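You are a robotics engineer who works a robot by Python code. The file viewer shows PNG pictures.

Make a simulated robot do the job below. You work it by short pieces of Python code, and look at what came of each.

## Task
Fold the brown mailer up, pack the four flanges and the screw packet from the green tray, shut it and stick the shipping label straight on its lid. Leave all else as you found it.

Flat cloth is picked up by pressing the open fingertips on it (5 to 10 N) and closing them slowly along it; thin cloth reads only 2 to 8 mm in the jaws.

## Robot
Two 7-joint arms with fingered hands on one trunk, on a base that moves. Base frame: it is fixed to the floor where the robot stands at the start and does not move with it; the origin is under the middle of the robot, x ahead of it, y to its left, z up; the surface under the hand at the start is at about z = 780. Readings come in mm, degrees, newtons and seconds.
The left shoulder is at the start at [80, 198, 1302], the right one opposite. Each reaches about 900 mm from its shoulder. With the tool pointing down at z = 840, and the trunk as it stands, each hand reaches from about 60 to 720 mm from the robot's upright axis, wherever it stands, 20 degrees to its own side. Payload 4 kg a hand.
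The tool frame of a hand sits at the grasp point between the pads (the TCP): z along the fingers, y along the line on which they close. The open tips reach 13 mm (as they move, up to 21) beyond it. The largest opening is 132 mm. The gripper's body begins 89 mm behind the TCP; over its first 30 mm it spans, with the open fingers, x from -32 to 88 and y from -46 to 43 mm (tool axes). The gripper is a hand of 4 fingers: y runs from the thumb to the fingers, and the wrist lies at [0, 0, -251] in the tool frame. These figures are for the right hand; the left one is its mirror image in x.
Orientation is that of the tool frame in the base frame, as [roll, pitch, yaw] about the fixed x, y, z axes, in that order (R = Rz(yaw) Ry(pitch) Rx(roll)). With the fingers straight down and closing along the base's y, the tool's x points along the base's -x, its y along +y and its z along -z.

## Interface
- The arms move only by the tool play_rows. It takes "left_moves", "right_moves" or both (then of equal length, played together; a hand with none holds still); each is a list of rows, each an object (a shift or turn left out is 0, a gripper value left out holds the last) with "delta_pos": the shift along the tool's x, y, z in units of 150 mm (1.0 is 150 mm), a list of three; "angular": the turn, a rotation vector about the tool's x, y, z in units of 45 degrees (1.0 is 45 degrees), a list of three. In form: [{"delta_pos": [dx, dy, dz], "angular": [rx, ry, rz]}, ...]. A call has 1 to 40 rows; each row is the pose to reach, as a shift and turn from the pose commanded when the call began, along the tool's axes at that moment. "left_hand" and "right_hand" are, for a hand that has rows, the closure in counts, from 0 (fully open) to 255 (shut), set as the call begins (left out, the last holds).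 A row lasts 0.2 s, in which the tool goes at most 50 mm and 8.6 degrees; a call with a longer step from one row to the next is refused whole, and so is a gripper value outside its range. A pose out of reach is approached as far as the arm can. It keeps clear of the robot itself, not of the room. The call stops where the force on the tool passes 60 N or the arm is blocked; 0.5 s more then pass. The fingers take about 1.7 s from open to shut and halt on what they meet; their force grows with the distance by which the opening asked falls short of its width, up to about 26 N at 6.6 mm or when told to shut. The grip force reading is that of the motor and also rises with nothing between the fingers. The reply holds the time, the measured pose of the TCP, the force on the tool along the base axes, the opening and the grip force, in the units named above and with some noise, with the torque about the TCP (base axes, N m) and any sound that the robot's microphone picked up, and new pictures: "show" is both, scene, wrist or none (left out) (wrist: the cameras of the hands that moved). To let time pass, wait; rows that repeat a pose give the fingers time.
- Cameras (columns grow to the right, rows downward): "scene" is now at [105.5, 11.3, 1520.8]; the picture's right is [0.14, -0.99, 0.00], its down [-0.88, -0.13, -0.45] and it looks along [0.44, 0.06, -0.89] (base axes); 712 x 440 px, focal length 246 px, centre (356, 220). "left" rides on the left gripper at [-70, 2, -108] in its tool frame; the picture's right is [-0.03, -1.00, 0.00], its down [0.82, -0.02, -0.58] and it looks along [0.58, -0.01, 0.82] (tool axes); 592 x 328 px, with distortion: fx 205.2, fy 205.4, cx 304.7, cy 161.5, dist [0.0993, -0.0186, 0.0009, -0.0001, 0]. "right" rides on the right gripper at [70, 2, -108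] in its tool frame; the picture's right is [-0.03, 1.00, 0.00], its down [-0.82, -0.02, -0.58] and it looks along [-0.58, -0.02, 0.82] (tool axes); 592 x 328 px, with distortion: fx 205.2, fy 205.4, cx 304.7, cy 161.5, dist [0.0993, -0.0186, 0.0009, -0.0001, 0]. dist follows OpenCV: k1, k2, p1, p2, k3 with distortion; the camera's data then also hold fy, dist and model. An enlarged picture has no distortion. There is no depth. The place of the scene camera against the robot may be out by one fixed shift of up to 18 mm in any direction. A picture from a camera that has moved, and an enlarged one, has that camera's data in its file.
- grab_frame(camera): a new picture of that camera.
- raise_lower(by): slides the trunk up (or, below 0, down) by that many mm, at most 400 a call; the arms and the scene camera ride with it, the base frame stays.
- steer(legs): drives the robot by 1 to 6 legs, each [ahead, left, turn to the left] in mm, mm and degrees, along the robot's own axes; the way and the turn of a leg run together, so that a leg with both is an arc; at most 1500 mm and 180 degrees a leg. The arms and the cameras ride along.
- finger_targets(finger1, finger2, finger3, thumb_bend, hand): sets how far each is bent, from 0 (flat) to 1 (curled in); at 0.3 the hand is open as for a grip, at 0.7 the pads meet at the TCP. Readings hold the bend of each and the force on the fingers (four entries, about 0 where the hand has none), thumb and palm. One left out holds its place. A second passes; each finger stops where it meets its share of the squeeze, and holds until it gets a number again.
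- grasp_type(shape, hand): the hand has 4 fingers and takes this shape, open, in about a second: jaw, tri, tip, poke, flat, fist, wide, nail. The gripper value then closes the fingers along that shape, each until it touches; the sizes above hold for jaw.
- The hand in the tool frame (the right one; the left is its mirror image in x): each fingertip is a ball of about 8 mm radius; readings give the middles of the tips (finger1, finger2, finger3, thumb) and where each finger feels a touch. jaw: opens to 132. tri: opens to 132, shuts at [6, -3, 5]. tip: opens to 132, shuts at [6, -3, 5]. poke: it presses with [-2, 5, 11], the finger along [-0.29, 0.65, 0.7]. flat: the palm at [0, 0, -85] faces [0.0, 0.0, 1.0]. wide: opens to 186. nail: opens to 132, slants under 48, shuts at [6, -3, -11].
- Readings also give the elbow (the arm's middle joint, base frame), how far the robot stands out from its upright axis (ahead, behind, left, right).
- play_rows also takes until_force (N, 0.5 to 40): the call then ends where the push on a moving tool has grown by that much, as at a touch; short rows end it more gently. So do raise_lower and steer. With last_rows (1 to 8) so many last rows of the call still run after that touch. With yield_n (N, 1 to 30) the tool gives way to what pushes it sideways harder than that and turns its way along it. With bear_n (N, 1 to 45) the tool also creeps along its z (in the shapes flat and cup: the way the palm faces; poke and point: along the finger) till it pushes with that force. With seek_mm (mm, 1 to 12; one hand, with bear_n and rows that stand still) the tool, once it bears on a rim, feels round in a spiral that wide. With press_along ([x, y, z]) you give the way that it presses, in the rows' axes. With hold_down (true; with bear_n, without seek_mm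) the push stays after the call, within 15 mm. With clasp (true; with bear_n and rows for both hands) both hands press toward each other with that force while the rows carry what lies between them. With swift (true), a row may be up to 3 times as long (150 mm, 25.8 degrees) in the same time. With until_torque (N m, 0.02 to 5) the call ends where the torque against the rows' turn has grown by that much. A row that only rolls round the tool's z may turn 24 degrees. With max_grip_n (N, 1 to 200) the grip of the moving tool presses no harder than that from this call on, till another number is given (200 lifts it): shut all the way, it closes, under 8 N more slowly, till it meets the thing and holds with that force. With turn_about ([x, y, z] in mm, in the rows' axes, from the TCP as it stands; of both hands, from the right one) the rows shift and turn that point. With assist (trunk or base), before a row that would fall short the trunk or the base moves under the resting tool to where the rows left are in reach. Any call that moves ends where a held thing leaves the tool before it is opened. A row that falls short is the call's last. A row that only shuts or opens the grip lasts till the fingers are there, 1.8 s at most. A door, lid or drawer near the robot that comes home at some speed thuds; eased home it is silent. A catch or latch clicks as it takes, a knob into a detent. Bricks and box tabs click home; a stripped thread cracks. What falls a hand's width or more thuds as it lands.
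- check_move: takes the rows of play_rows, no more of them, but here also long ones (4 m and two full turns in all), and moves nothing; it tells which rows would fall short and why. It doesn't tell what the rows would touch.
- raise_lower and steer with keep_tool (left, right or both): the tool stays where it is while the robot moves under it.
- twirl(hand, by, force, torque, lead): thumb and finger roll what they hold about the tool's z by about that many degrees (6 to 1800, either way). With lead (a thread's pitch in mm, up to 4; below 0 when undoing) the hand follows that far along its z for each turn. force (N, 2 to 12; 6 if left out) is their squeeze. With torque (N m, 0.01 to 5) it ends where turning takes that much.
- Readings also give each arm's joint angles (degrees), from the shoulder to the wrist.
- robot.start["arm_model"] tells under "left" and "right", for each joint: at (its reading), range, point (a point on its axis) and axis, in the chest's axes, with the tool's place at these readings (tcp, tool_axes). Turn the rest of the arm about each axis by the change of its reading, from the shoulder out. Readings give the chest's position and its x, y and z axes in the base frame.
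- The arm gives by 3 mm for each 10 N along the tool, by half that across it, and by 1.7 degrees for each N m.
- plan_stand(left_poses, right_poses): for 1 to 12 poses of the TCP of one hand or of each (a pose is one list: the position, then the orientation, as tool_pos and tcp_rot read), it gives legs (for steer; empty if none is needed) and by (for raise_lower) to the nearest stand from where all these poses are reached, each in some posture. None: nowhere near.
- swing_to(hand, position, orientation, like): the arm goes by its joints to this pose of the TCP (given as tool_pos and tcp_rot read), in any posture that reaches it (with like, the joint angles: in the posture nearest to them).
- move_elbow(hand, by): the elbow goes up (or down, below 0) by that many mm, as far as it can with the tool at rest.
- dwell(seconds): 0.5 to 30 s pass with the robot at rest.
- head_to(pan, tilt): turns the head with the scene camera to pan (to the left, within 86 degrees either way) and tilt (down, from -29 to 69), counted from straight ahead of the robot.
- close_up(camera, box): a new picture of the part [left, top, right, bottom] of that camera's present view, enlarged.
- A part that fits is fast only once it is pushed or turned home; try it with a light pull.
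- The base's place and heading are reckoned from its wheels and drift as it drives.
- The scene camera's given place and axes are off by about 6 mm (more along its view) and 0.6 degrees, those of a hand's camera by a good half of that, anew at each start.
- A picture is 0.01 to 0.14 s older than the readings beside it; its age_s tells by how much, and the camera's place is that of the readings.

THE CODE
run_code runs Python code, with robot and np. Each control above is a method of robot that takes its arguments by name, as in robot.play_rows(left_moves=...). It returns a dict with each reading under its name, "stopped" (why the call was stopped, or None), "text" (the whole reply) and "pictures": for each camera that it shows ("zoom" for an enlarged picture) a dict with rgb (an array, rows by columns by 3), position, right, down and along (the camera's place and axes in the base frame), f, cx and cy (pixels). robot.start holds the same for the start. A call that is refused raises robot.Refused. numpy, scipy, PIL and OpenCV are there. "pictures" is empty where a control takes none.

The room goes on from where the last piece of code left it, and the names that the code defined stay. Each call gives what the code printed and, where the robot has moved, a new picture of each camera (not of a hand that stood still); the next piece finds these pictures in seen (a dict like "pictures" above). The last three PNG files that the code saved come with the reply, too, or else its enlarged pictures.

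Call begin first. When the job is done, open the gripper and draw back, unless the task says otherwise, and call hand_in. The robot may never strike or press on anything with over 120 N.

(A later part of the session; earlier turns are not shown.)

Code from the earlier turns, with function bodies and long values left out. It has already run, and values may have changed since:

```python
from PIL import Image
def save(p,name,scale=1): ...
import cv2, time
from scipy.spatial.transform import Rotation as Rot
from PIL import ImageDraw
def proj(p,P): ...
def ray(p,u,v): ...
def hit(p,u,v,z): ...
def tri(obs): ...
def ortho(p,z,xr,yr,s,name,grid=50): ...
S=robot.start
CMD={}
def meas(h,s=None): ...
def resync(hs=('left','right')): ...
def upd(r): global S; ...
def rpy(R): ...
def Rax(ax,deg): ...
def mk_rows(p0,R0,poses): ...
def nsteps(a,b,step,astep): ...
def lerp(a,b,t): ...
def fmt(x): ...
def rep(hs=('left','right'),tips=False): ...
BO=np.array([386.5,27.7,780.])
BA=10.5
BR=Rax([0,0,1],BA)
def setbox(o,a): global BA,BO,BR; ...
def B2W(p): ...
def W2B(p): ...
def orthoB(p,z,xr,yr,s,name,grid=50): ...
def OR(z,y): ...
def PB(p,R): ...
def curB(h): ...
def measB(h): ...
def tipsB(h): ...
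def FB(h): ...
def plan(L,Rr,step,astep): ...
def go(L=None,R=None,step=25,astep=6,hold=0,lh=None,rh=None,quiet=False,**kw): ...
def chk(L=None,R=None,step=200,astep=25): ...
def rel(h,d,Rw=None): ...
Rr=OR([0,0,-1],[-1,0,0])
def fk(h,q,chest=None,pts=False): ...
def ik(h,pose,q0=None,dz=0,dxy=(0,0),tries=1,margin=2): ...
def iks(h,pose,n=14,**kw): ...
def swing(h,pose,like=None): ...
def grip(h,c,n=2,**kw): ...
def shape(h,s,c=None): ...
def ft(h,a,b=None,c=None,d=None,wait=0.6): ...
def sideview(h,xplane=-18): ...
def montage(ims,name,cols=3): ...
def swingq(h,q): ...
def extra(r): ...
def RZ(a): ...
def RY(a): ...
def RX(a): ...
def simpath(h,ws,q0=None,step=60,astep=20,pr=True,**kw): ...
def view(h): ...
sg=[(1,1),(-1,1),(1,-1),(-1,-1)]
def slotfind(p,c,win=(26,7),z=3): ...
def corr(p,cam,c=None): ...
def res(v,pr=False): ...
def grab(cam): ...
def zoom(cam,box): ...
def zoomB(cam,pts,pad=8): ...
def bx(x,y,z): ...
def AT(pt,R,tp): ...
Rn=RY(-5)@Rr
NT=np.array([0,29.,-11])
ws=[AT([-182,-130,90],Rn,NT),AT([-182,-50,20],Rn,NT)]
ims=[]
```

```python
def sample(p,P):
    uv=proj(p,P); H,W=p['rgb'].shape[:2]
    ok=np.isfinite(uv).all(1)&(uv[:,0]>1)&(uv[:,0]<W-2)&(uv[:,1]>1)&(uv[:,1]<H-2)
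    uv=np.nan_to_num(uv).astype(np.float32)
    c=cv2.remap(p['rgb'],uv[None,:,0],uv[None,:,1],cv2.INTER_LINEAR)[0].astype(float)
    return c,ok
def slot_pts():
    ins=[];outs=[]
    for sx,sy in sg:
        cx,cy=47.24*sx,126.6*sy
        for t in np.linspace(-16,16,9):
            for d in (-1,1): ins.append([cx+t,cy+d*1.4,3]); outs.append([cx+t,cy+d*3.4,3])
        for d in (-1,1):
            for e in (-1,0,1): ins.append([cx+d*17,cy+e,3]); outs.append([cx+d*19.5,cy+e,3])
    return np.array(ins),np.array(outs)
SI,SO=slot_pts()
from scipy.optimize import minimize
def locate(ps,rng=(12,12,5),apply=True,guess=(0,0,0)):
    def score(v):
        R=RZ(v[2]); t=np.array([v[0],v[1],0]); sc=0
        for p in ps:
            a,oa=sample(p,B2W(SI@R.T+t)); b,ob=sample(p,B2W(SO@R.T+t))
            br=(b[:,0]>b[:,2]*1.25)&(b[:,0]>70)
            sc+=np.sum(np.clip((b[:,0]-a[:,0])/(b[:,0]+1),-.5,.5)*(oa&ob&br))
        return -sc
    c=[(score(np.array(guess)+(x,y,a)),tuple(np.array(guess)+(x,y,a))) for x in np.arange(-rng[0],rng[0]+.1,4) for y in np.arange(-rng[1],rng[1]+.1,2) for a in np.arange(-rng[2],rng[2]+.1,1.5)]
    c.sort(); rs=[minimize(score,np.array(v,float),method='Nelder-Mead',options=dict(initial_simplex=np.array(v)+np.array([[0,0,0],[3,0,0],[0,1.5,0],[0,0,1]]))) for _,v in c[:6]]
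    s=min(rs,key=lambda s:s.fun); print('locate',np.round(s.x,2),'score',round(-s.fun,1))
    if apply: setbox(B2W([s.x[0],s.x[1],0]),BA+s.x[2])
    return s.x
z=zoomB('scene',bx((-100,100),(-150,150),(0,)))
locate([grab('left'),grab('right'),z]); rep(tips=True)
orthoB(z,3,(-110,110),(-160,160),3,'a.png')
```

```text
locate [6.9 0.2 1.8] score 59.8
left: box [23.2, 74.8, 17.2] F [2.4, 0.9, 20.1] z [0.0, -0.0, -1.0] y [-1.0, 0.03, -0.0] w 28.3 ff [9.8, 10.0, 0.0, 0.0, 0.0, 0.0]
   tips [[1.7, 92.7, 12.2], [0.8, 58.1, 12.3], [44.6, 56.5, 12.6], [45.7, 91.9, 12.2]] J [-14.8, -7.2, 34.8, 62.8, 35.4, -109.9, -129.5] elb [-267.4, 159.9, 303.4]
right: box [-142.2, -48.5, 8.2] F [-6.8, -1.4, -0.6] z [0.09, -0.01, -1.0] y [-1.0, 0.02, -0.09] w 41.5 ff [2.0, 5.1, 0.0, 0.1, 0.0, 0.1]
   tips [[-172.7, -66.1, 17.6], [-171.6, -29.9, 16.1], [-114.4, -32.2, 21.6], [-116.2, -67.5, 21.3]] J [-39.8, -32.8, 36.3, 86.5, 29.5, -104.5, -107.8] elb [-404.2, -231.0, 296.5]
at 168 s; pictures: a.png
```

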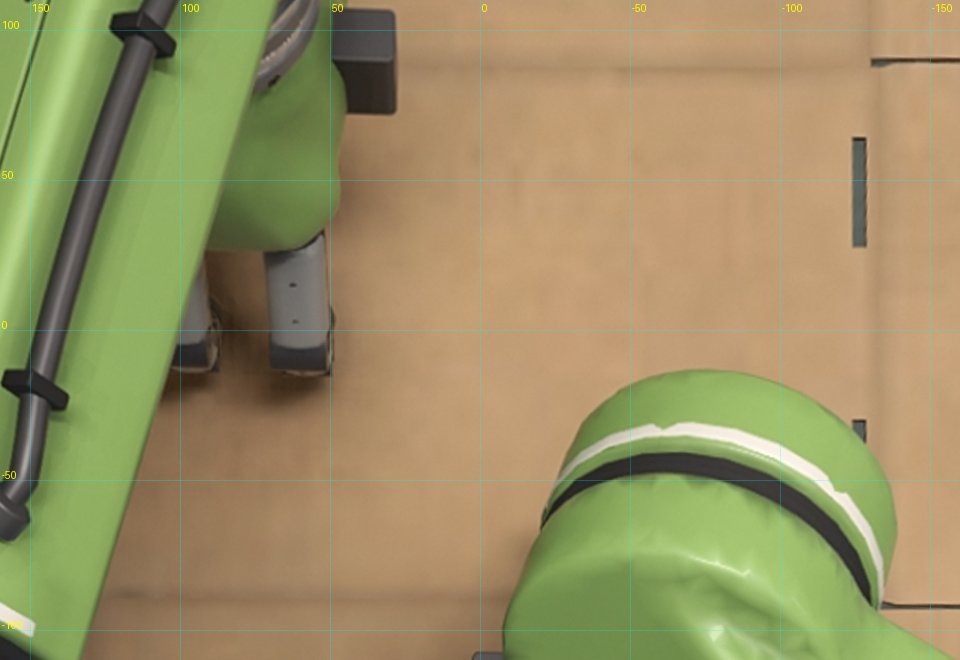

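```python
def arcF(a,r=78): return np.array([-88.5-r*np.cos(np.radians(a)),0,1.5+r*np.sin(np.radians(a))])
p0,R0=curB('right')
for a in (15,25,33,40):
    go(R=(p0+arcF(a)-arcF(6),R0),step=4,hold=2); print('    ',a,[fmt(t) for t in tipsB('right')[:2]], fmt(FB('left')))
```

```text
right: box [-136.2, -46.8, 22.5] F [0.4, 0.0, -0.4] z [0.09, -0.0, -1.0] y [-1.0, 0.03, -0.09] w 40.3 ff [0.0, 0.0, 0.1, 0.0, 0.1, 0.0]
     15 [[-166.8, -64.3, 31.7], [-165.7, -27.8, 30.5]] [0.1, -0.9, 20.9]
right: box [-131.4, -47.7, 36.6] F [-0.1, 0.1, -0.7] z [0.09, -0.0, -1.0] y [-1.0, 0.03, -0.09] w 40.3 ff [0.1, 0.1, 0.1, 0.1, 0.0, 0.0]
     25 [[-162.0, -65.2, 45.8], [-160.9, -28.8, 44.6]] [0.2, 0.5, 21.7]
right: box [-125.1, -48.2, 45.0] F [-0.2, 0.1, 0.7] z [0.09, -0.0, -1.0] y [-1.0, 0.03, -0.09] w 40.3 ff [0.0, 0.0, 0.1, 0.0, 0.1, 0.0]
     33 [[-155.7, -65.7, 54.2], [-154.7, -29.2, 53.0]] [0.5, -0.0, 21.3]
right: box [-120.6, -49.0, 52.5] F [0.6, 0.6, -0.3] z [0.09, -0.0, -1.0] y [-1.0, 0.03, -0.09] w 40.3 ff [0.0, 0.0, 0.0, 0.1, 0.0, 0.1]
     40 [[-151.2, -66.5, 61.7], [-150.1, -30.0, 60.5]] [0.5, 0.6, 20.8]
at 174 s; pictures: scene, right
```

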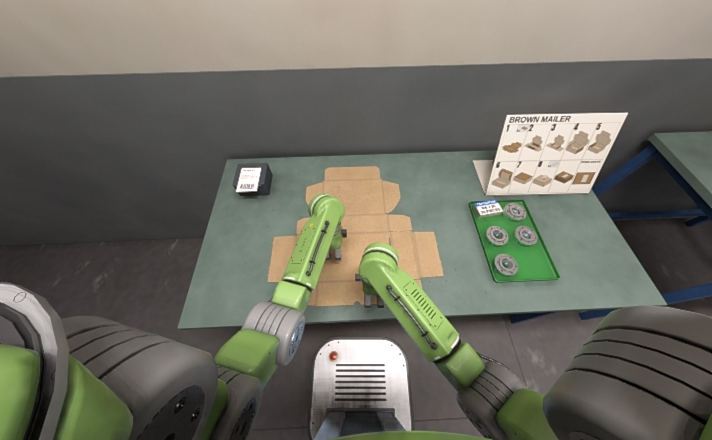

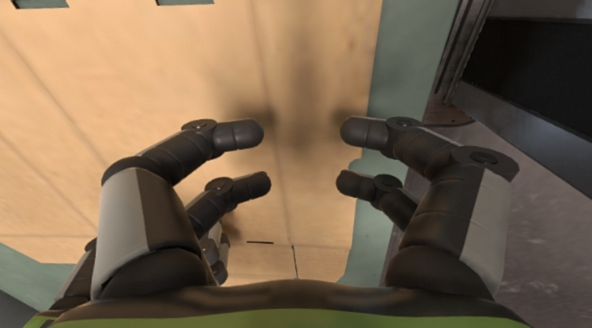

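```python
save(zoom('right',[240,60,440,260]),'a.png',1.3)
go(R=AT([-182,-60,60],Rn,NT))
go(L=rel('left',[0,0,25]),lh=100,hold=3)
def press(h,f=25,zt=8,hold=5):
    k='L' if h=='left' else 'R'; p,R=curB(h)
    go(**{k:(np.array([p[0],p[1],zt]),R)},step=2.5,until_force=3,quiet=True)
    go(**{k:curB(h)},hold=hold,bear_n=f,hold_down=True,quiet=True); rep([h],True)
go(L=([25,45,24],Rr)); press('left',28)
z=zoomB('scene',bx((-100,100),(-150,150),(0,)))
locate([grab('left'),grab('right'),z],rng=(4,4,1.5))
ws=[AT([-175,-40,9],RY(-5)@Rr,NT),AT([-172,-40,20],RY(-30)@Rr,NT),AT([-150,-40,58],RY(-30)@Rr,NT)]
simpath('right',ws); chk(R=ws)
```

```text
right: box [-147.0, -58.6, 52.5] F [0.2, 0.3, 0.4] z [0.09, 0.0, -1.0] y [-1.0, 0.0, -0.09] w 40.3 ff [0.0, 0.0, 0.1, 0.0, 0.0, 0.0]
left: box [19.2, 76.4, 33.9] F [-0.8, -0.0, 1.5] z [0.0, 0.01, -1.0] y [-1.0, 0.03, -0.0] w 78.4 ff [0.0, 0.1, 0.0, 0.1, 0.0, 0.0]
left: box [24.6, 44.5, 18.0] F [0.4, 0.3, 1.9] z [-0.02, -0.0, -1.0] y [-1.0, -0.0, 0.02] w 78.9 ff [0.0, 0.0, 1.6, 0.0, 0.0, 0.0]
  >> stopped in row 2 (left hand): the force on the tool changed by as much as was asked; the commanded pose now lies on the row's line, as far along as the tool got | 
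left: box [27.9, 44.2, 16.3] F [-2.3, 6.0, 29.1] z [-0.0, -0.01, -1.0] y [-1.0, -0.0, 0.0] w 80.3 ff [11.3, 2.4, 16.0, 0.0, 0.1, 0.0]
   tips [[-20.8, 62.4, 10.9], [-20.6, 26.6, 12.0], [73.6, 26.6, 11.9], [75.3, 62.4, 10.9]] J [-18.3, -3.6, 34.1, 58.9, 35.4, -108.8, -124.7] elb [-257.5, 152.2, 306.6]
locate [-0.2 -0.5  0.2] score 46.1
   right [-145.2, -40.0, 0.6] err 0.0 [ -41.  -32.   35.   85.   29. -102. -109.]
   right [-141.4, -40.0, 25.0] err 0.0 [-60. -41.  30.  96.  -2. -83. -93.]
   right [-119.4, -40.0, 63.0] err 0.0 [-55. -42.  34. 100.   2. -88. -99.]
every row is in reach
right fingertips at the last pose, as now bent (base frame): [[265.0, -40.0, 839.0], [257.0, -5.0, 839.0], [306.0, 6.0, 868.0], [313.0, -30.0, 867.0]]
at 179 s; pictures: scene, right, left, a.png
```

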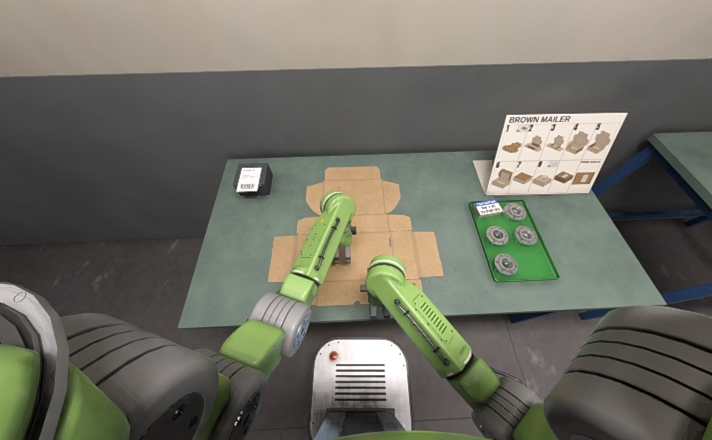

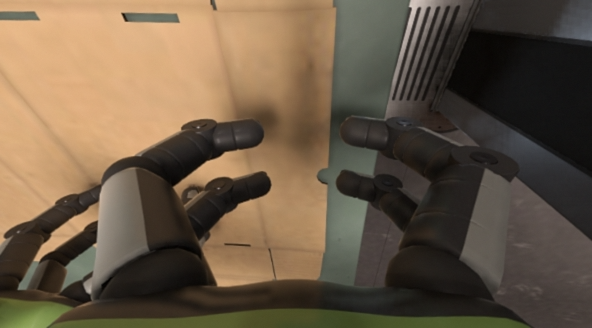

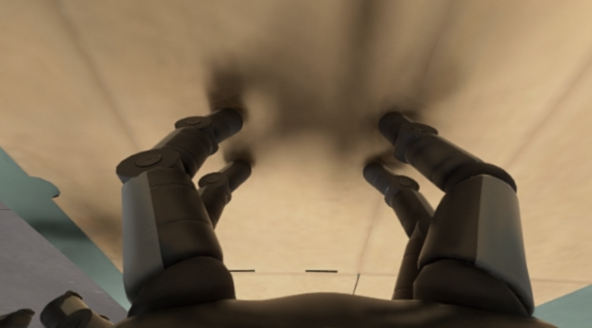

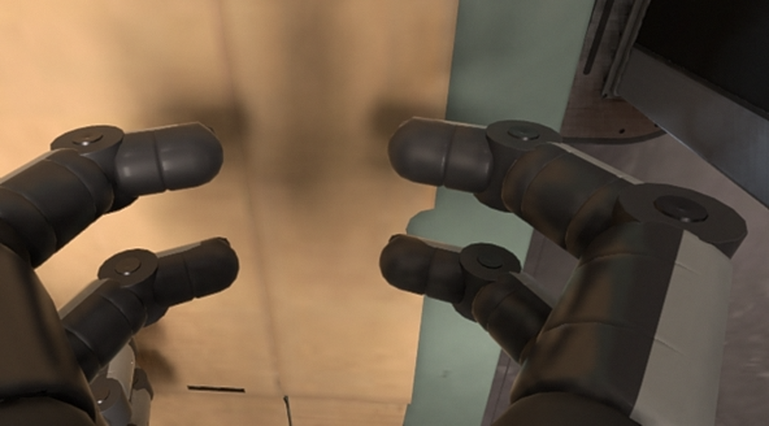

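```python
def cmd_est(h):
    p,R=meas(h); F=R.T@np.array(S[h+'_ft_force'])
    if np.linalg.norm(F)<2: return p,R
    return p-R@(F*np.array([.15,.15,.3])),R
def go(L=None,R=None,step=25,astep=6,hold=0,lh=None,rh=None,quiet=False,along=None,**kw):
    out=plan(L,R,step,astep)
    for h in out: out[h]+=[out[h][-1]]*hold
    N=len(next(iter(out.values())))
    for i in range(0,N,40):
        a=dict(kw)
        for h in out: a[h+'_moves']=mk_rows(*CMD[h],out[h][i:i+40])
        if along is not None:
            h=list(out)[-1]; d=CMD[h][1].T@BR@np.array(along,float); a['press_along']=(d/np.linalg.norm(d)).tolist()
        if lh is not None: a['left_hand']=int(lh)
        if rh is not None: a['right_hand']=int(rh)
        r=upd(robot.play_rows(**a)); e=extra(r)
        if r['stopped'] and 'as much as was asked' in r['stopped']: print('  >> touch',r['stopped'][11:18])
        elif e or r['stopped']: print('  >>',r['stopped'],'|',e)
        short='out of reach' in e
        for h in out:
            tgt=out[h][min(i+39,N-1)]; ce=cmd_est(h)
            err=np.linalg.norm(ce[0]-tgt[0]); aerr=np.degrees(Rot.from_matrix(ce[1].T@tgt[1]).magnitude())
            free=np.linalg.norm(S[h+'_ft_force'])<2
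            if r['stopped'] or short or 'yield_n' in kw: CMD[h]=ce
            elif 'bear_n' in kw: CMD[h]=(ce[0],tgt[1])
            elif err>(3.5 if free else 7) or aerr>(1.5 if free else 5): CMD[h]=ce; print('  (resync',h,round(err,1),round(aerr,1),')')
            else: CMD[h]=tgt
        if r['stopped'] or short: break
    if not quiet: rep(list(out))
    return r
CMD['left']=cmd_est('left')
def tp(h,ids=(0,1)): return np.mean([S[h+'_fingertips'][i] for i in ids],0)
def about(h,pt_tool,d,Rw=np.eye(3),n=1):
    p,R=curB(h); c=p+R@pt_tool; rv=Rot.from_matrix(Rw).as_rotvec()
    return [AT(c+np.array(d,float)*t,Rot.from_rotvec(rv*t).as_matrix()@R,pt_tool) for t in np.arange(1,n+1)/n]
def st(h,ids=(0,1)): print('     tips',[fmt(t) for t in tipsB(h)[list(ids)]],'F',fmt(FB(h)),'other',fmt(FB('left' if h=='right' else 'right')))
Rn=RY(-3)@Rr
go(R=AT([-179,-42,16],Rn,NT))
go(R=AT([-179,-42,2],Rn,NT),step=2,until_force=2); st('right')
go(R=rel('right',[0,0,-0.7]),quiet=True)
go(R=rel('right',[15,0,0]),step=1.5,until_force=7); st('right')
go(R=curB('right'),hold=3,bear_n=10,along=[1,0,0]); st('right')
CT=NT+np.array([0,-6,5])
go(R=about('right',CT,[0,0,8],RY(-17),8),bear_n=10,along=[1,0,0]); st('right')
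save(zoom('right',[240,60,440,260]),'a.png',1.3)
```

```text
(resync right 5.6 0.7 )
right: box [-144.0, -40.7, 6.9] F [-0.6, -0.1, 0.0] z [0.06, 0.0, -1.0] y [-1.0, 0.01, -0.06] w 40.3 ff [0.0, 0.1, 0.1, 0.0, 0.0, 0.1]
  >> touch row 7 (
right: box [-146.3, -41.5, -1.3] F [-0.5, 0.7, 1.3] z [0.06, 0.0, -1.0] y [-1.0, -0.0, -0.06] w 41.2 ff [0.1, 0.0, 1.6, 0.0, 0.1, 0.0]
     tips [[-176.0, -60.0, 8.9], [-176.1, -23.5, 7.7]] F [-0.5, 0.7, 1.3] other [-4.7, 5.5, 27.9]
  >> touch row 8 (
right: box [-142.0, -42.6, -0.7] F [-4.3, -1.0, 3.3] z [0.06, 0.0, -1.0] y [-1.0, -0.0, -0.06] w 42.5 ff [2.3, 2.2, 1.7, 0.1, 0.0, 0.0]
     tips [[-172.3, -60.1, 8.4], [-172.4, -25.0, 7.3]] F [-4.3, -1.0, 3.3] other [-4.3, 4.1, 28.0]
right: box [-142.3, -43.9, -1.4] F [-7.5, -0.7, 4.9] z [0.05, 0.0, -1.0] y [-1.0, -0.01, -0.05] w 42.1 ff [4.4, 4.4, 0.1, 0.0, 0.1, 0.0]
     tips [[-171.2, -61.9, 8.0], [-171.5, -26.7, 8.4]] F [-7.5, -0.7, 4.9] other [-2.3, 2.5, 26.3]
right: box [-138.1, -45.3, 12.2] F [-9.8, -1.4, -0.7] z [0.33, -0.0, -0.94] y [-0.94, -0.01, -0.33] w 41.7 ff [5.2, 4.9, 0.0, 0.0, 0.0, 0.0]
     tips [[-168.5, -63.5, 12.9], [-168.9, -28.3, 13.2]] F [-9.8, -1.4, -0.7] other [3.3, 3.5, 26.4]
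at 188 s; pictures: scene, right, a.png
```

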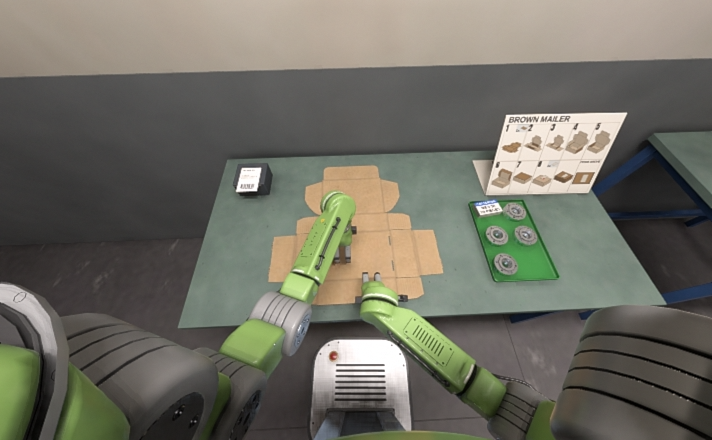

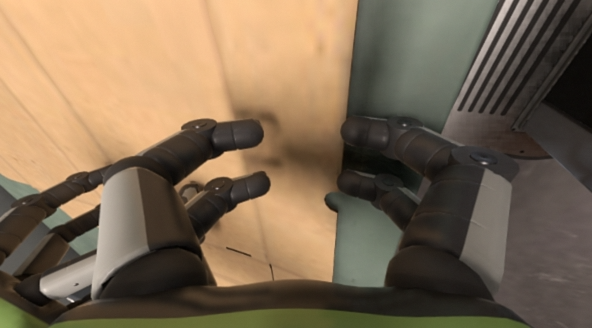

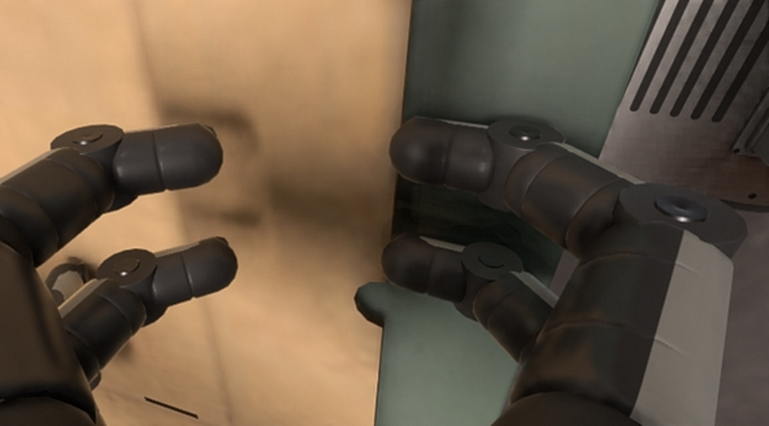

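```python
go(R=about('right',CT,arcF(18)-arcF(6),RY(-8),5),bear_n=7,along=[1,0,-0.15]); st('right')
a=zoom('right',[240,60,440,260])
go(R=about('right',CT,arcF(32)-arcF(18),RY(0),5),bear_n=7,along=[1,0,-0.35]); st('right')
b=zoom('right',[240,60,440,260])
montage([a,b],'a.png',2)
```

```text
right: box [-136.5, -44.9, 31.0] F [-9.9, -1.4, -1.6] z [0.46, -0.0, -0.89] y [-0.89, -0.01, -0.46] w 41.3 ff [4.5, 4.7, 0.0, 0.0, 0.0, 0.1]
     tips [[-166.5, -62.5, 27.9], [-165.5, -26.5, 27.5]] F [-9.9, -1.4, -1.6] other [3.9, 1.6, 26.8]
right: box [-118.7, -42.2, 48.3] F [0.3, -0.6, -0.1] z [0.47, 0.0, -0.88] y [-0.88, -0.0, -0.47] w 39.7 ff [0.0, 0.0, 0.1, 0.0, 0.0, 0.1]
     tips [[-149.3, -61.4, 44.9], [-147.7, -23.8, 44.8]] F [0.3, -0.6, -0.1] other [1.9, 1.8, 29.0]
at 191 s; pictures: scene, right, a.png
```

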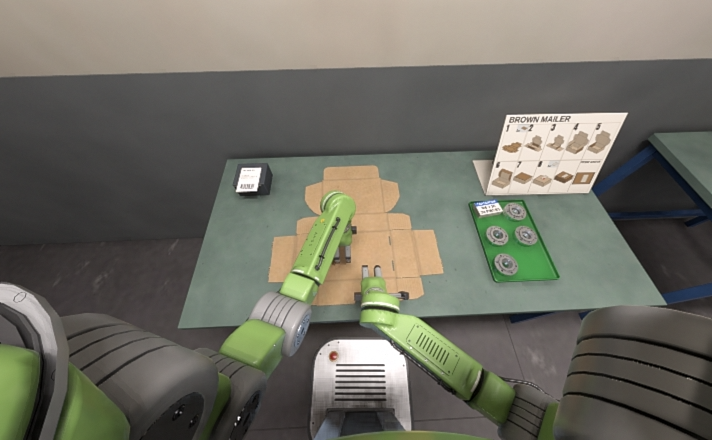

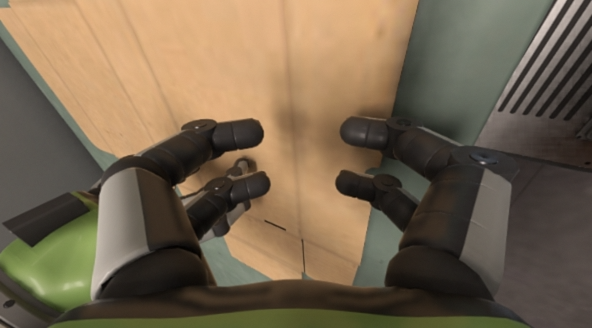

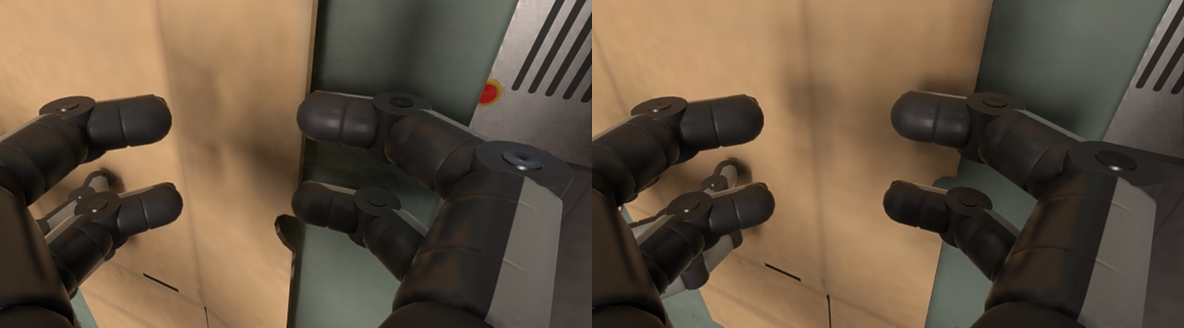

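```python
def mir(P): return [(x,-y) for x,y in P]
PAN={}
def addp(n,par,h0,ax,poly): PAN[n]=(par,np.array(h0,float),np.array(ax,float),np.array([(x,y,0) for x,y in poly],float))
addp('floor',None,(0,0,0),(0,1,0),[(-88.5,-133),(88.5,-133),(88.5,133),(-88.5,133)])
addp('F','floor',(-88.5,0,0),(0,1,0),[(-88.5,-130),(-166.5,-130),(-166.5,-10),(-156,0),(-166.5,10),(-166.5,130),(-88.5,130)])
addp('B','floor',(88.5,0,0),(0,-1,0),[(88.5,-130),(167,-130),(167,130),(88.5,130)])
addp('lid','B',(167,0,0),(0,-1,0),[(167,-122),(340,-122),(340,122),(167,122)])
addp('tuck','lid',(340,0,0),(0,-1,0),[(340,-117.5),(392,-117.5),(406,-112),(412,-97),(412,97),(406,112),(392,117.5),(340,117.5)])
for s_,n in ((1,'L'),(-1,'R')):
    m=lambda P:[(x,y*s_) for x,y in P]
    ear=[(91.5,130),(91.5,211),(95,214.5),(149,214.5),(160,190),(164,130)]
    addp('eB'+n,'B',(0,130*s_,0),(s_,0,0),m(ear))
    addp('eF'+n,'F',(0,130*s_,0),(s_,0,0),m([(-x,y) for x,y in ear]))
    addp('S'+n,'floor',(0,133*s_,0),(s_,0,0),m([(-90,133),(-90,211.5),(90,211.5),(90,133)]))
    addp('T'+n,'S'+n,(0,211.5*s_,0),(s_,0,0),m([(-86.5,211.5),(-86.5,218),(86.5,218),(86.5,211.5)]))
    addp('I'+n,'T'+n,(0,218*s_,0),(s_,0,0),m([(-86.5,218),(-83.5,294),(-64,294),(-63,297),(-32,297),(-31,294),(31,294),(32,297),(63,297),(64,294),(83.5,294),(86.5,218)]))
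    addp('w'+n,'lid',(0,122*s_,0),(s_,0,0),m([(169,122),(171,134),(180,149),(197,165),(220,180),(242,190.5),(309.5,190.5),(333,122)]))
ANG={k:0. for k in PAN}
def xf(n,A=None):
    A=ANG if A is None else A
    par,h0,ax,_=PAN[n]
    if par is None: return np.eye(3),np.array([0,0,1.5])
    R,t=xf(par,A); Ri=Rax(ax,A[n]); return R@Ri,t+R@(h0-Ri@h0)
def pp(n,xy,off=0,A=None,**kw):
    A={**(ANG if A is None else A),**kw}; R,t=xf(n,A); xy=np.array(xy,float)
    P=np.concatenate([xy,np.full(xy.shape[:-1]+(1,),off)],-1); return P@R.T+t
def overlay(p,name=None,scale=1,only=None,**kw):
    im=Image.fromarray(p['rgb']); im=im.resize((int(im.width*scale),int(im.height*scale)),Image.BICUBIC); d=ImageDraw.Draw(im,'RGBA')
    for n in (only or PAN):
        P=pp(n,PAN[n][3][:,:2],**kw)
        for a,b in zip(P,np.roll(P,-1,0)):
            uv=(proj(p,B2W(np.linspace(a,b,8)))+.5)*scale
            if np.isfinite(uv).all() and np.abs(uv).max()<5000: d.line([tuple(u) for u in uv],fill=(0,255,255,170),width=1)
    if name: im.save(name)
    return im
def angle_of(p,uv,n,xy0,xy1=None,rng=(-20,190),off=0,**kw):
    # fold angle of panel n for which the flat point/segment xy0..xy1 falls on pixel uv
    out=[]
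    xy=np.linspace(xy0,xy1 if xy1 is not None else xy0,200 if xy1 is not None else 1)
    for a in np.arange(rng[0],rng[1],.5):
        q=proj(p,B2W(pp(n,xy,off,**{**kw,n:a}))); out.append((np.nanmin(np.r_[np.linalg.norm(q-uv,axis=1),1e9]),a))
    e=np.array(out); loc=[(round(e[i,1],1),round(e[i,0],1)) for i in range(1,len(e)-1) if e[i,0]<=e[i-1,0] and e[i,0]<e[i+1,0] and e[i,0]<25]
    return [(float(a),float(b)) for a,b in sorted(loc,key=lambda x:x[1])[:3]]
go(R=AT([-185,-150,110],RY(-10)@Rr,NT))
z=zoomB('scene',bx((-180,120),(-220,220),(0,)))
pr=grab('right')
locate([grab('left'),pr,z],rng=(4,4,1.5))
overlay(pr,'a.png',2.2); overlay(z,'b.png',1.6)
```

```text
right: box [-155.5, -152.2, 105.1] F [-0.8, 0.2, 0.0] z [0.17, 0.0, -0.99] y [-0.99, -0.0, -0.17] w 39.7 ff [0.0, 0.0, 0.0, 0.0, 0.1, 0.0]
locate [ 4.2 -0.1  0.8] score 64.3
at 193 s; pictures: scene, right, a.png, b.png
```

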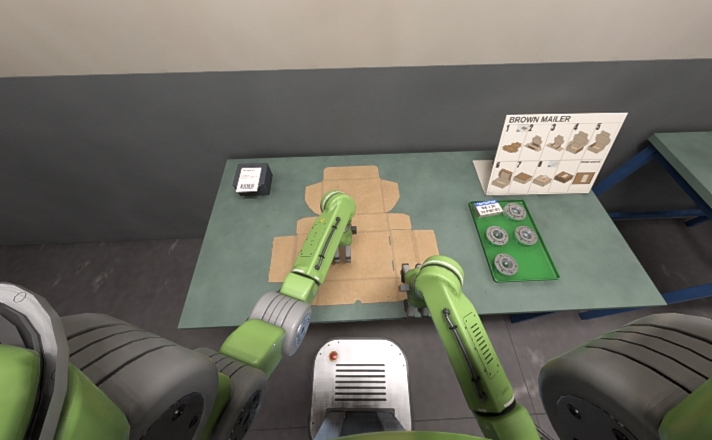

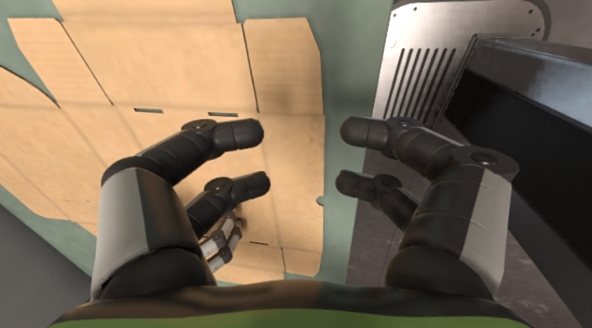

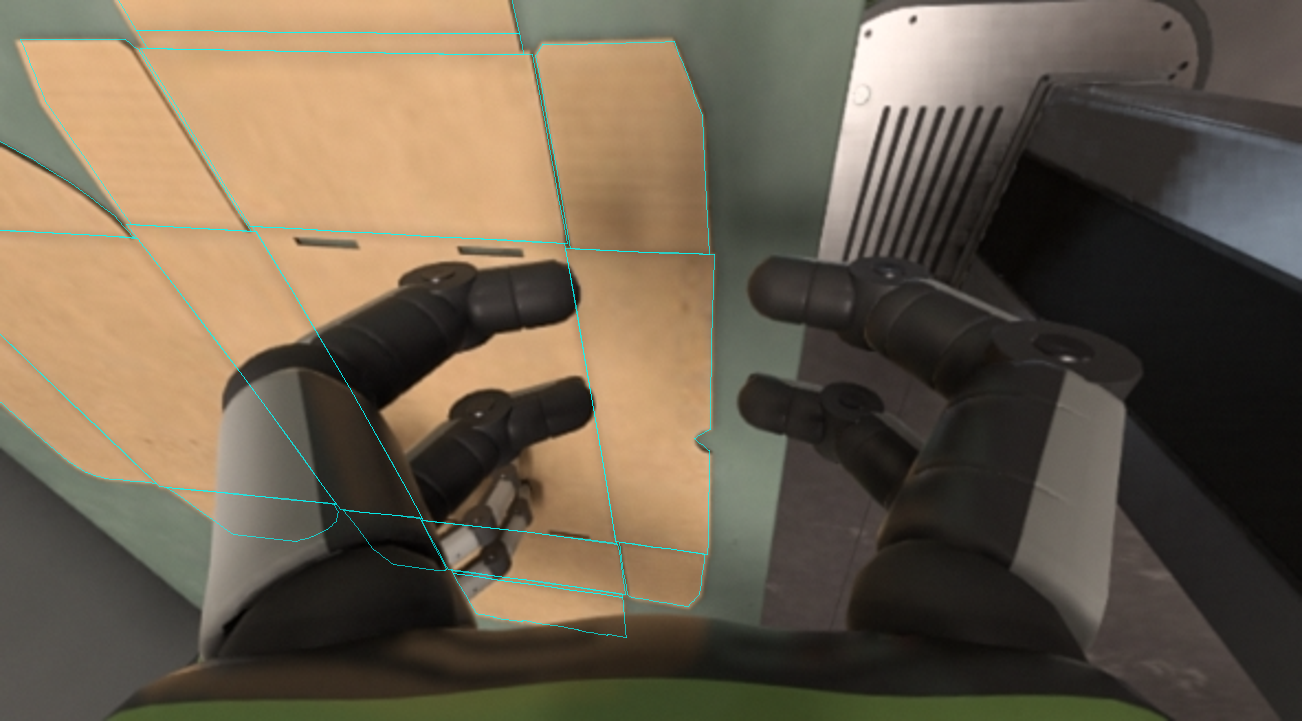

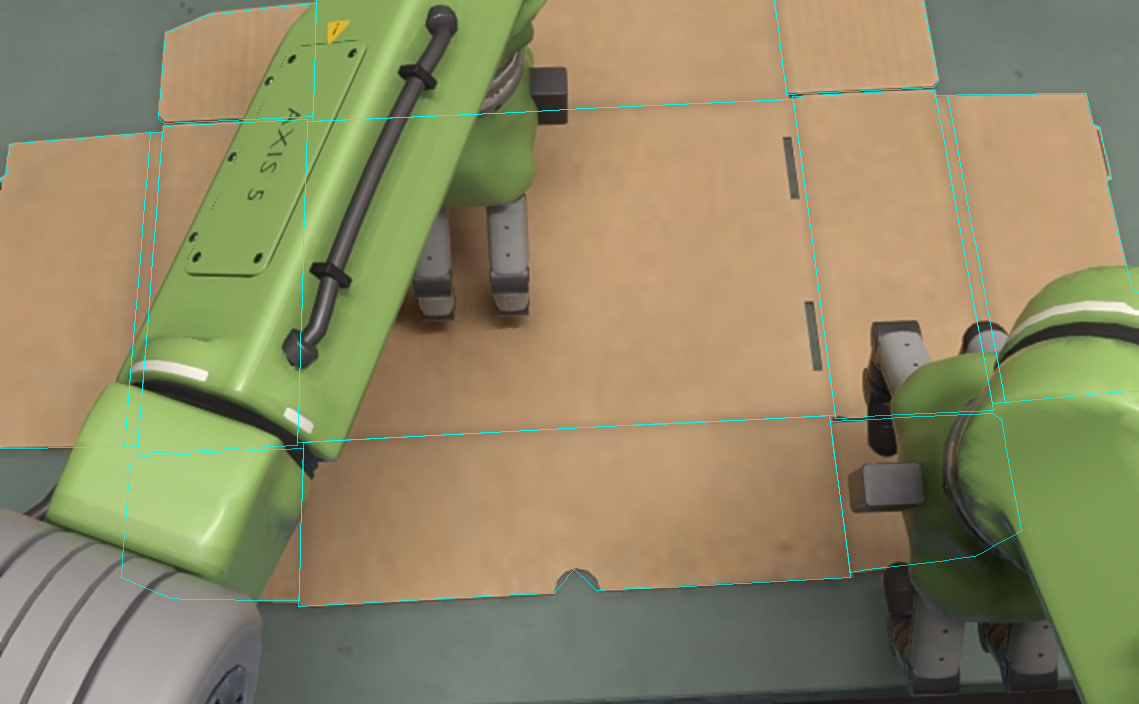

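```python
def ft1(h,wait=0,**kw):
    r=upd(robot.finger_targets(hand=h,**kw)); e=extra(r)
    if e or r['stopped']: print('  >>',r['stopped'],e)
    if wait: upd(robot.dwell(seconds=wait))
N2=np.array([-18,29.,-11]); N1=np.array([18,29.,-11])
Rn=RZ(-10)@RY(-5)@Rr
go(R=[AT([-182,-25,50],Rn,N2),AT([-180,-25,16],Rn,N2)])
go(R=AT([-180,-25,2],Rn,N2),step=2,until_force=2); st('right')
go(R=rel('right',[0,0,-0.5]),quiet=True)
go(R=rel('right',[15,0,0]),step=1.5,until_force=6); st('right')
go(R=curB('right'),hold=2,bear_n=11,along=[1,0,0]); st('right')
CT=N2+np.array([0,-6,5])
go(R=about('right',CT,[0,0,7],RY(-14),4)+[about('right',CT,[2.5,0,21],RY(-15),1)[0]],step=4,bear_n=11,along=[1,0,0]); st('right')
ft1('right',finger1=0.55); st('right')
ft1('right',finger1=0.72); st('right')
save(zoom('right',[240,60,440,260]),'a.png',1.3)
```

```text
(resync right 4.1 0.3 )
right: box [-157.4, -49.7, 7.1] F [0.0, 0.0, -0.5] z [0.08, -0.01, -1.0] y [-0.98, 0.17, -0.08] w 39.7 ff [0.1, 0.0, 0.0, 0.1, 0.0, 0.1]
  >> touch row 7 (
right: box [-154.8, -47.0, -0.9] F [0.3, -0.2, 0.3] z [0.08, -0.01, -1.0] y [-0.98, 0.17, -0.08] w 40.1 ff [0.2, 0.1, 0.0, 0.1, 0.0, 0.0]
     tips [[-187.2, -60.5, 8.0], [-179.1, -23.8, 7.3]] F [0.3, -0.2, 0.3] other [0.3, 1.6, 29.0]
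  >> touch row 10 
right: box [-144.3, -48.6, 0.4] F [-4.2, -0.3, 3.6] z [0.08, -0.01, -1.0] y [-0.98, 0.17, -0.08] w 41.9 ff [0.4, 5.5, 0.0, 0.0, 0.1, 0.0]
     tips [[-175.4, -61.8, 8.8], [-171.5, -25.8, 9.6]] F [-4.2, -0.3, 3.6] other [-0.2, 1.2, 26.9]
right: box [-143.7, -48.6, 0.2] F [-8.7, -1.1, 6.7] z [0.08, -0.01, -1.0] y [-0.98, 0.16, -0.08] w 42.3 ff [0.6, 10.9, 0.0, 0.1, 0.0, 0.0]
     tips [[-176.7, -61.6, 8.5], [-172.2, -26.0, 8.2]] F [-8.7, -1.1, 6.7] other [1.5, 0.9, 26.7]
right: box [-141.8, -47.6, 23.1] F [-8.8, -0.5, -0.5] z [0.33, -0.02, -0.94] y [-0.93, 0.16, -0.33] w 41.7 ff [0.0, 7.8, 0.0, 0.0, 0.0, 0.0]
     tips [[-175.8, -60.5, 22.7], [-169.2, -25.6, 25.0]] F [-8.8, -0.5, -0.5] other [0.8, 0.1, 25.8]
     tips [[-166.7, -62.1, 12.9], [-157.0, -28.6, 32.9]] F [-5.8, -1.9, 1.0] other [1.5, -0.5, 27.0]
     tips [[-162.6, -60.4, 9.6], [-155.3, -26.9, 35.7]] F [-2.6, 0.7, 1.7] other [-9.6, 0.2, 27.2]
at 207 s; pictures: scene, right, left, a.png
```

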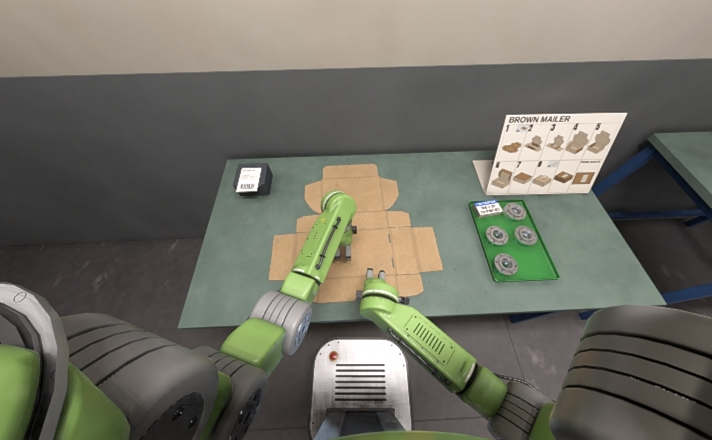

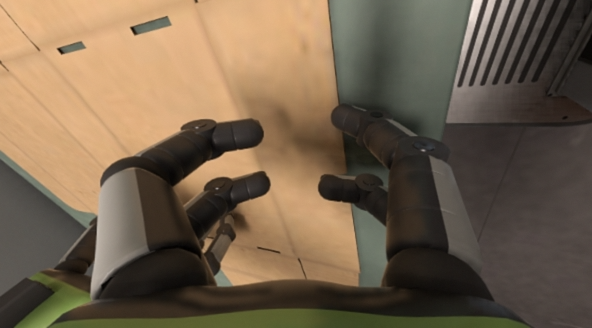

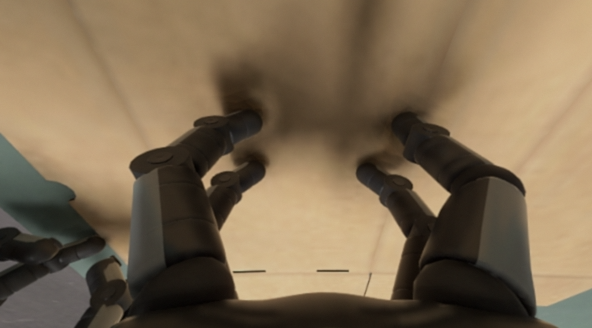

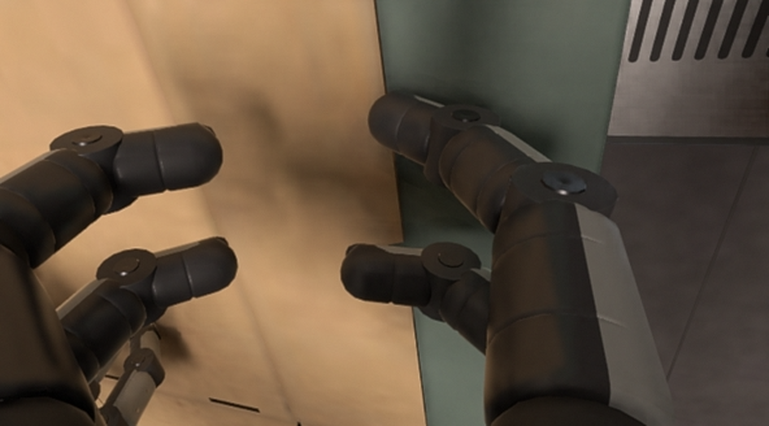

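```python
go(R=rel('right',[-15,-60,60]))
shape('right','nail',175)
go(L=rel('left',[0,0,22]))
z=zoomB('scene',bx((-180,120),(-220,220),(0,)))
locate([grab('left'),grab('right'),z],rng=(12,6,3))
go(L=([15,35,26],Rr)); press('left',32)
locate([grab('left'),grab('right')],rng=(4,2,1.5)); print(BO,BA)
Ra=RZ(-6)@RY(-5)@Rr
Rb=RX(28)@RZ(-6)@RY(-18)@Rr
Rc=RZ(30)@Rb
ws=[AT([-172,-27,8],Ra,N2),AT([-170,-27,27],Rb,N2),AT([-170,-27,27],Rc,N2)]
for w in ws: print([fmt(w[0]+w[1]@np.array(t)) for t in S['right_fingertips']], fmt(w[0]+w[1]@np.array([88,0,-89])), fmt(w[0]+w[1]@np.array([18,50,-18])))
simpath('right',ws); chk(R=ws)
```

```text
(resync right 3.9 0.5 )
right: box [-152.2, -105.4, 83.8] F [-1.2, 0.3, -0.1] z [0.34, -0.02, -0.94] y [-0.92, 0.17, -0.34] w 39.7 ff [0.1, 0.0, 0.0, 0.0, 0.1, 0.1]
  (resync left 6.5 0.7 )
left: box [21.0, 44.7, 24.5] F [-0.5, 0.1, -0.2] z [-0.01, -0.0, -1.0] y [-1.0, 0.02, 0.01] w 81.4 ff [0.0, 0.0, 0.0, 0.1, 0.0, 0.0]
locate [ 8.4 -0.9  0.5] score 61.2
left: box [15.0, 34.7, 25.1] F [0.0, -0.3, -0.5] z [-0.0, 0.0, -1.0] y [-1.0, 0.01, 0.0] w 80.1 ff [0.0, 0.0, 0.1, 0.1, 0.1, 0.0]
  >> touch row 6 (
left: box [16.9, 35.1, 17.5] F [-5.7, 4.5, 35.0] z [-0.0, -0.01, -1.0] y [-1.0, 0.01, -0.0] w 81.6 ff [10.2, 10.3, 13.8, 0.1, 0.0, 0.0]
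   tips [[-33.0, 53.8, 12.3], [-33.5, 17.2, 12.9], [63.7, 16.9, 12.7], [64.6, 52.9, 12.3]] J [-19.6, -2.5, 34.0, 57.4, 34.9, -108.1, -122.7] elb [-259.0, 157.8, 309.5]
locate [0.4 0.3 0.3] score 42.7
[407.2  49.9 780. ] 14.081745145605979
[[-174.5, -62.9, 8.0], [-172.3, -26.9, 8.3], [-115.3, -33.2, 13.0], [-118.4, -68.6, 13.7]] [-161.1, -134.7, 88.2] [-197.2, -60.6, 13.1]
[[-172.5, -58.9, 10.4], [-170.4, -27.0, 27.2], [-115.8, -40.5, 39.9], [-119.2, -72.2, 24.0]] [-177.6, -159.4, 50.7] [-195.8, -56.6, 11.4]
[[-156.2, -55.9, 10.4], [-170.3, -27.2, 27.2], [-116.3, -11.6, 39.9], [-103.4, -40.8, 24.0]] [-110.4, -145.5, 50.7] [-177.5, -65.6, 11.4]
   right [-144.2, -48.0, -0.4] err 0.0 [ -37.  -32.   39.   81.   28. -101. -109.]
   right [-141.1, -45.0, 15.8] err 0.0 [ -18.  -43.   30.   95.   42.  -70. -144.]
   right [-136.0, -28.1, 15.8] err 0.0 [ -12.  -32.   31.   86.   59.  -94. -167.]
every row is in reach
right fingertips at the last pose, as now bent (base frame): [[269.0, -43.0, 792.0], [249.0, -18.0, 808.0], [298.0, 11.0, 821.0], [317.0, -15.0, 804.0]]
at 218 s; pictures: scene, right, left, 255_zoom.png
```

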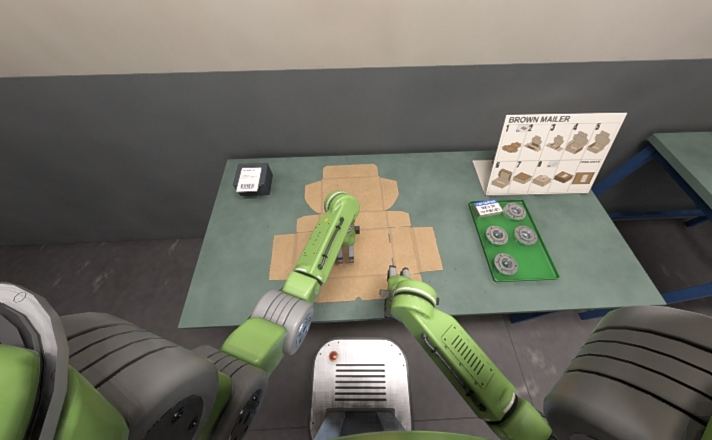

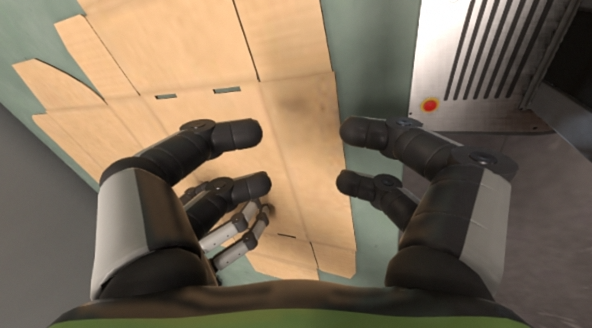

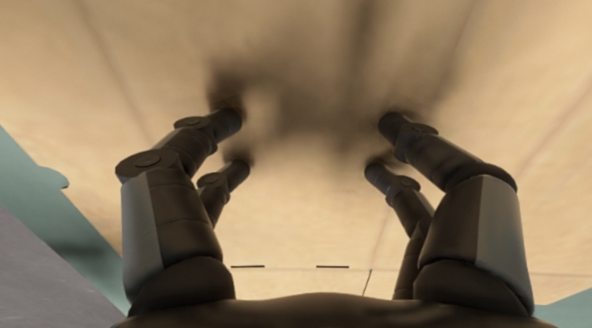

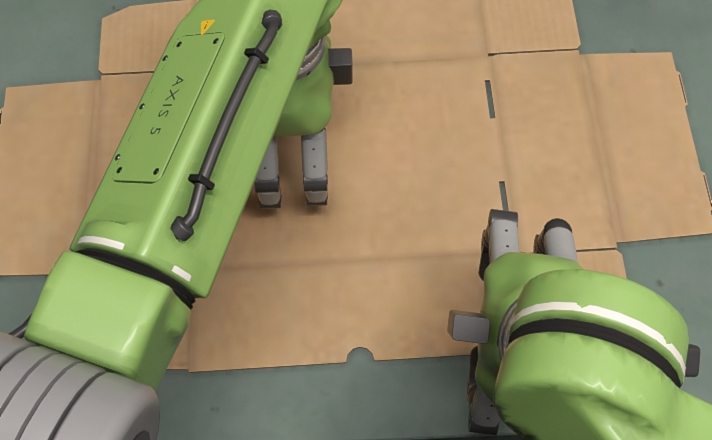

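```python
def seg(a,b,tp_,n):
    # interpolate about a tool point
    ca=a[0]+a[1]@tp_; cb=b[0]+b[1]@tp_
    return [AT(ca+(cb-ca)*t,lerp(a,b,t)[1],tp_) for t in np.arange(1,n+1)/n]
go(R=[AT([-182,-27,50],Ra,N2),AT([-180,-27,16],Ra,N2)])
go(R=AT([-180,-27,2],Ra,N2),step=2,until_force=2); st('right')
go(R=rel('right',[15,0,0.3]),step=1.5,until_force=6); st('right')
go(R=curB('right'),hold=2,bear_n=12,along=[1,0,0]); st('right')
w0=curB('right'); c=w0[0]+w0[1]@N2; c[2]=8; print(c)
w1=AT(c+[0,0,6],RX(5)@RZ(-6)@RY(-15)@Rr,N2)
w2=AT(c+[2,0,20],Rb,N2); w3=AT(c+[2,0,20],RZ(28)@Rb,N2)
go(R=seg(w0,w1,N2,3)+seg(w1,w2,N2,4)+seg(w2,w3,N2,4),astep=8,bear_n=12,along=[1,0,0]); st('right')
save(zoom('right',[240,60,440,260]),'a.png',1.3)
```

```text
right: box [-152.9, -46.9, 8.4] F [0.1, -0.2, 0.6] z [0.09, -0.01, -1.0] y [-0.99, 0.1, -0.09] w 40.3 ff [0.0, 0.0, 0.0, 0.0, 0.1, 0.0]
  >> touch row 7 (
right: box [-150.9, -47.9, -0.5] F [0.0, -0.7, 0.8] z [0.09, -0.01, -1.0] y [-0.99, 0.1, -0.09] w 40.2 ff [0.2, 1.0, 0.1, 0.1, 0.0, 0.0]
     tips [[-181.1, -62.9, 7.9], [-179.0, -26.9, 8.3]] F [0.0, -0.7, 0.8] other [-8.4, 4.6, 32.9]
  >> touch row 11 
right: box [-142.8, -47.6, -0.4] F [-4.9, 0.8, 1.2] z [0.09, -0.01, -1.0] y [-0.99, 0.1, -0.09] w 42.3 ff [0.0, 4.3, 0.1, 0.1, 0.1, 0.0]
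     tips [[-174.6, -63.2, 8.7], [-171.6, -26.1, 8.5]] F [-4.9, 0.8, 1.2] other [-6.2, 4.5, 31.9]
right: box [-140.0, -48.2, 1.1] F [-8.3, -1.0, 3.6] z [0.08, -0.01, -1.0] y [-0.99, 0.09, -0.08] w 42.1 ff [0.1, 8.7, 0.0, 0.1, 0.1, 0.1]
     tips [[-171.6, -64.0, 10.3], [-168.9, -26.9, 10.1]] F [-8.3, -1.0, 3.6] other [-2.7, 1.0, 31.9]
[-166.6  -27.1    8. ]
right: box [-134.4, -31.5, 14.1] F [-9.1, -3.6, 0.2] z [0.08, 0.51, -0.86] y [-0.94, -0.24, -0.23] w 41.1 ff [2.0, 8.9, 0.0, 0.0, 0.0, 0.0]
     tips [[-155.6, -58.7, 8.6], [-166.6, -29.3, 25.5]] F [-9.1, -3.6, 0.2] other [2.0, 2.5, 31.6]
at 228 s; pictures: scene, right, left, a.png
```

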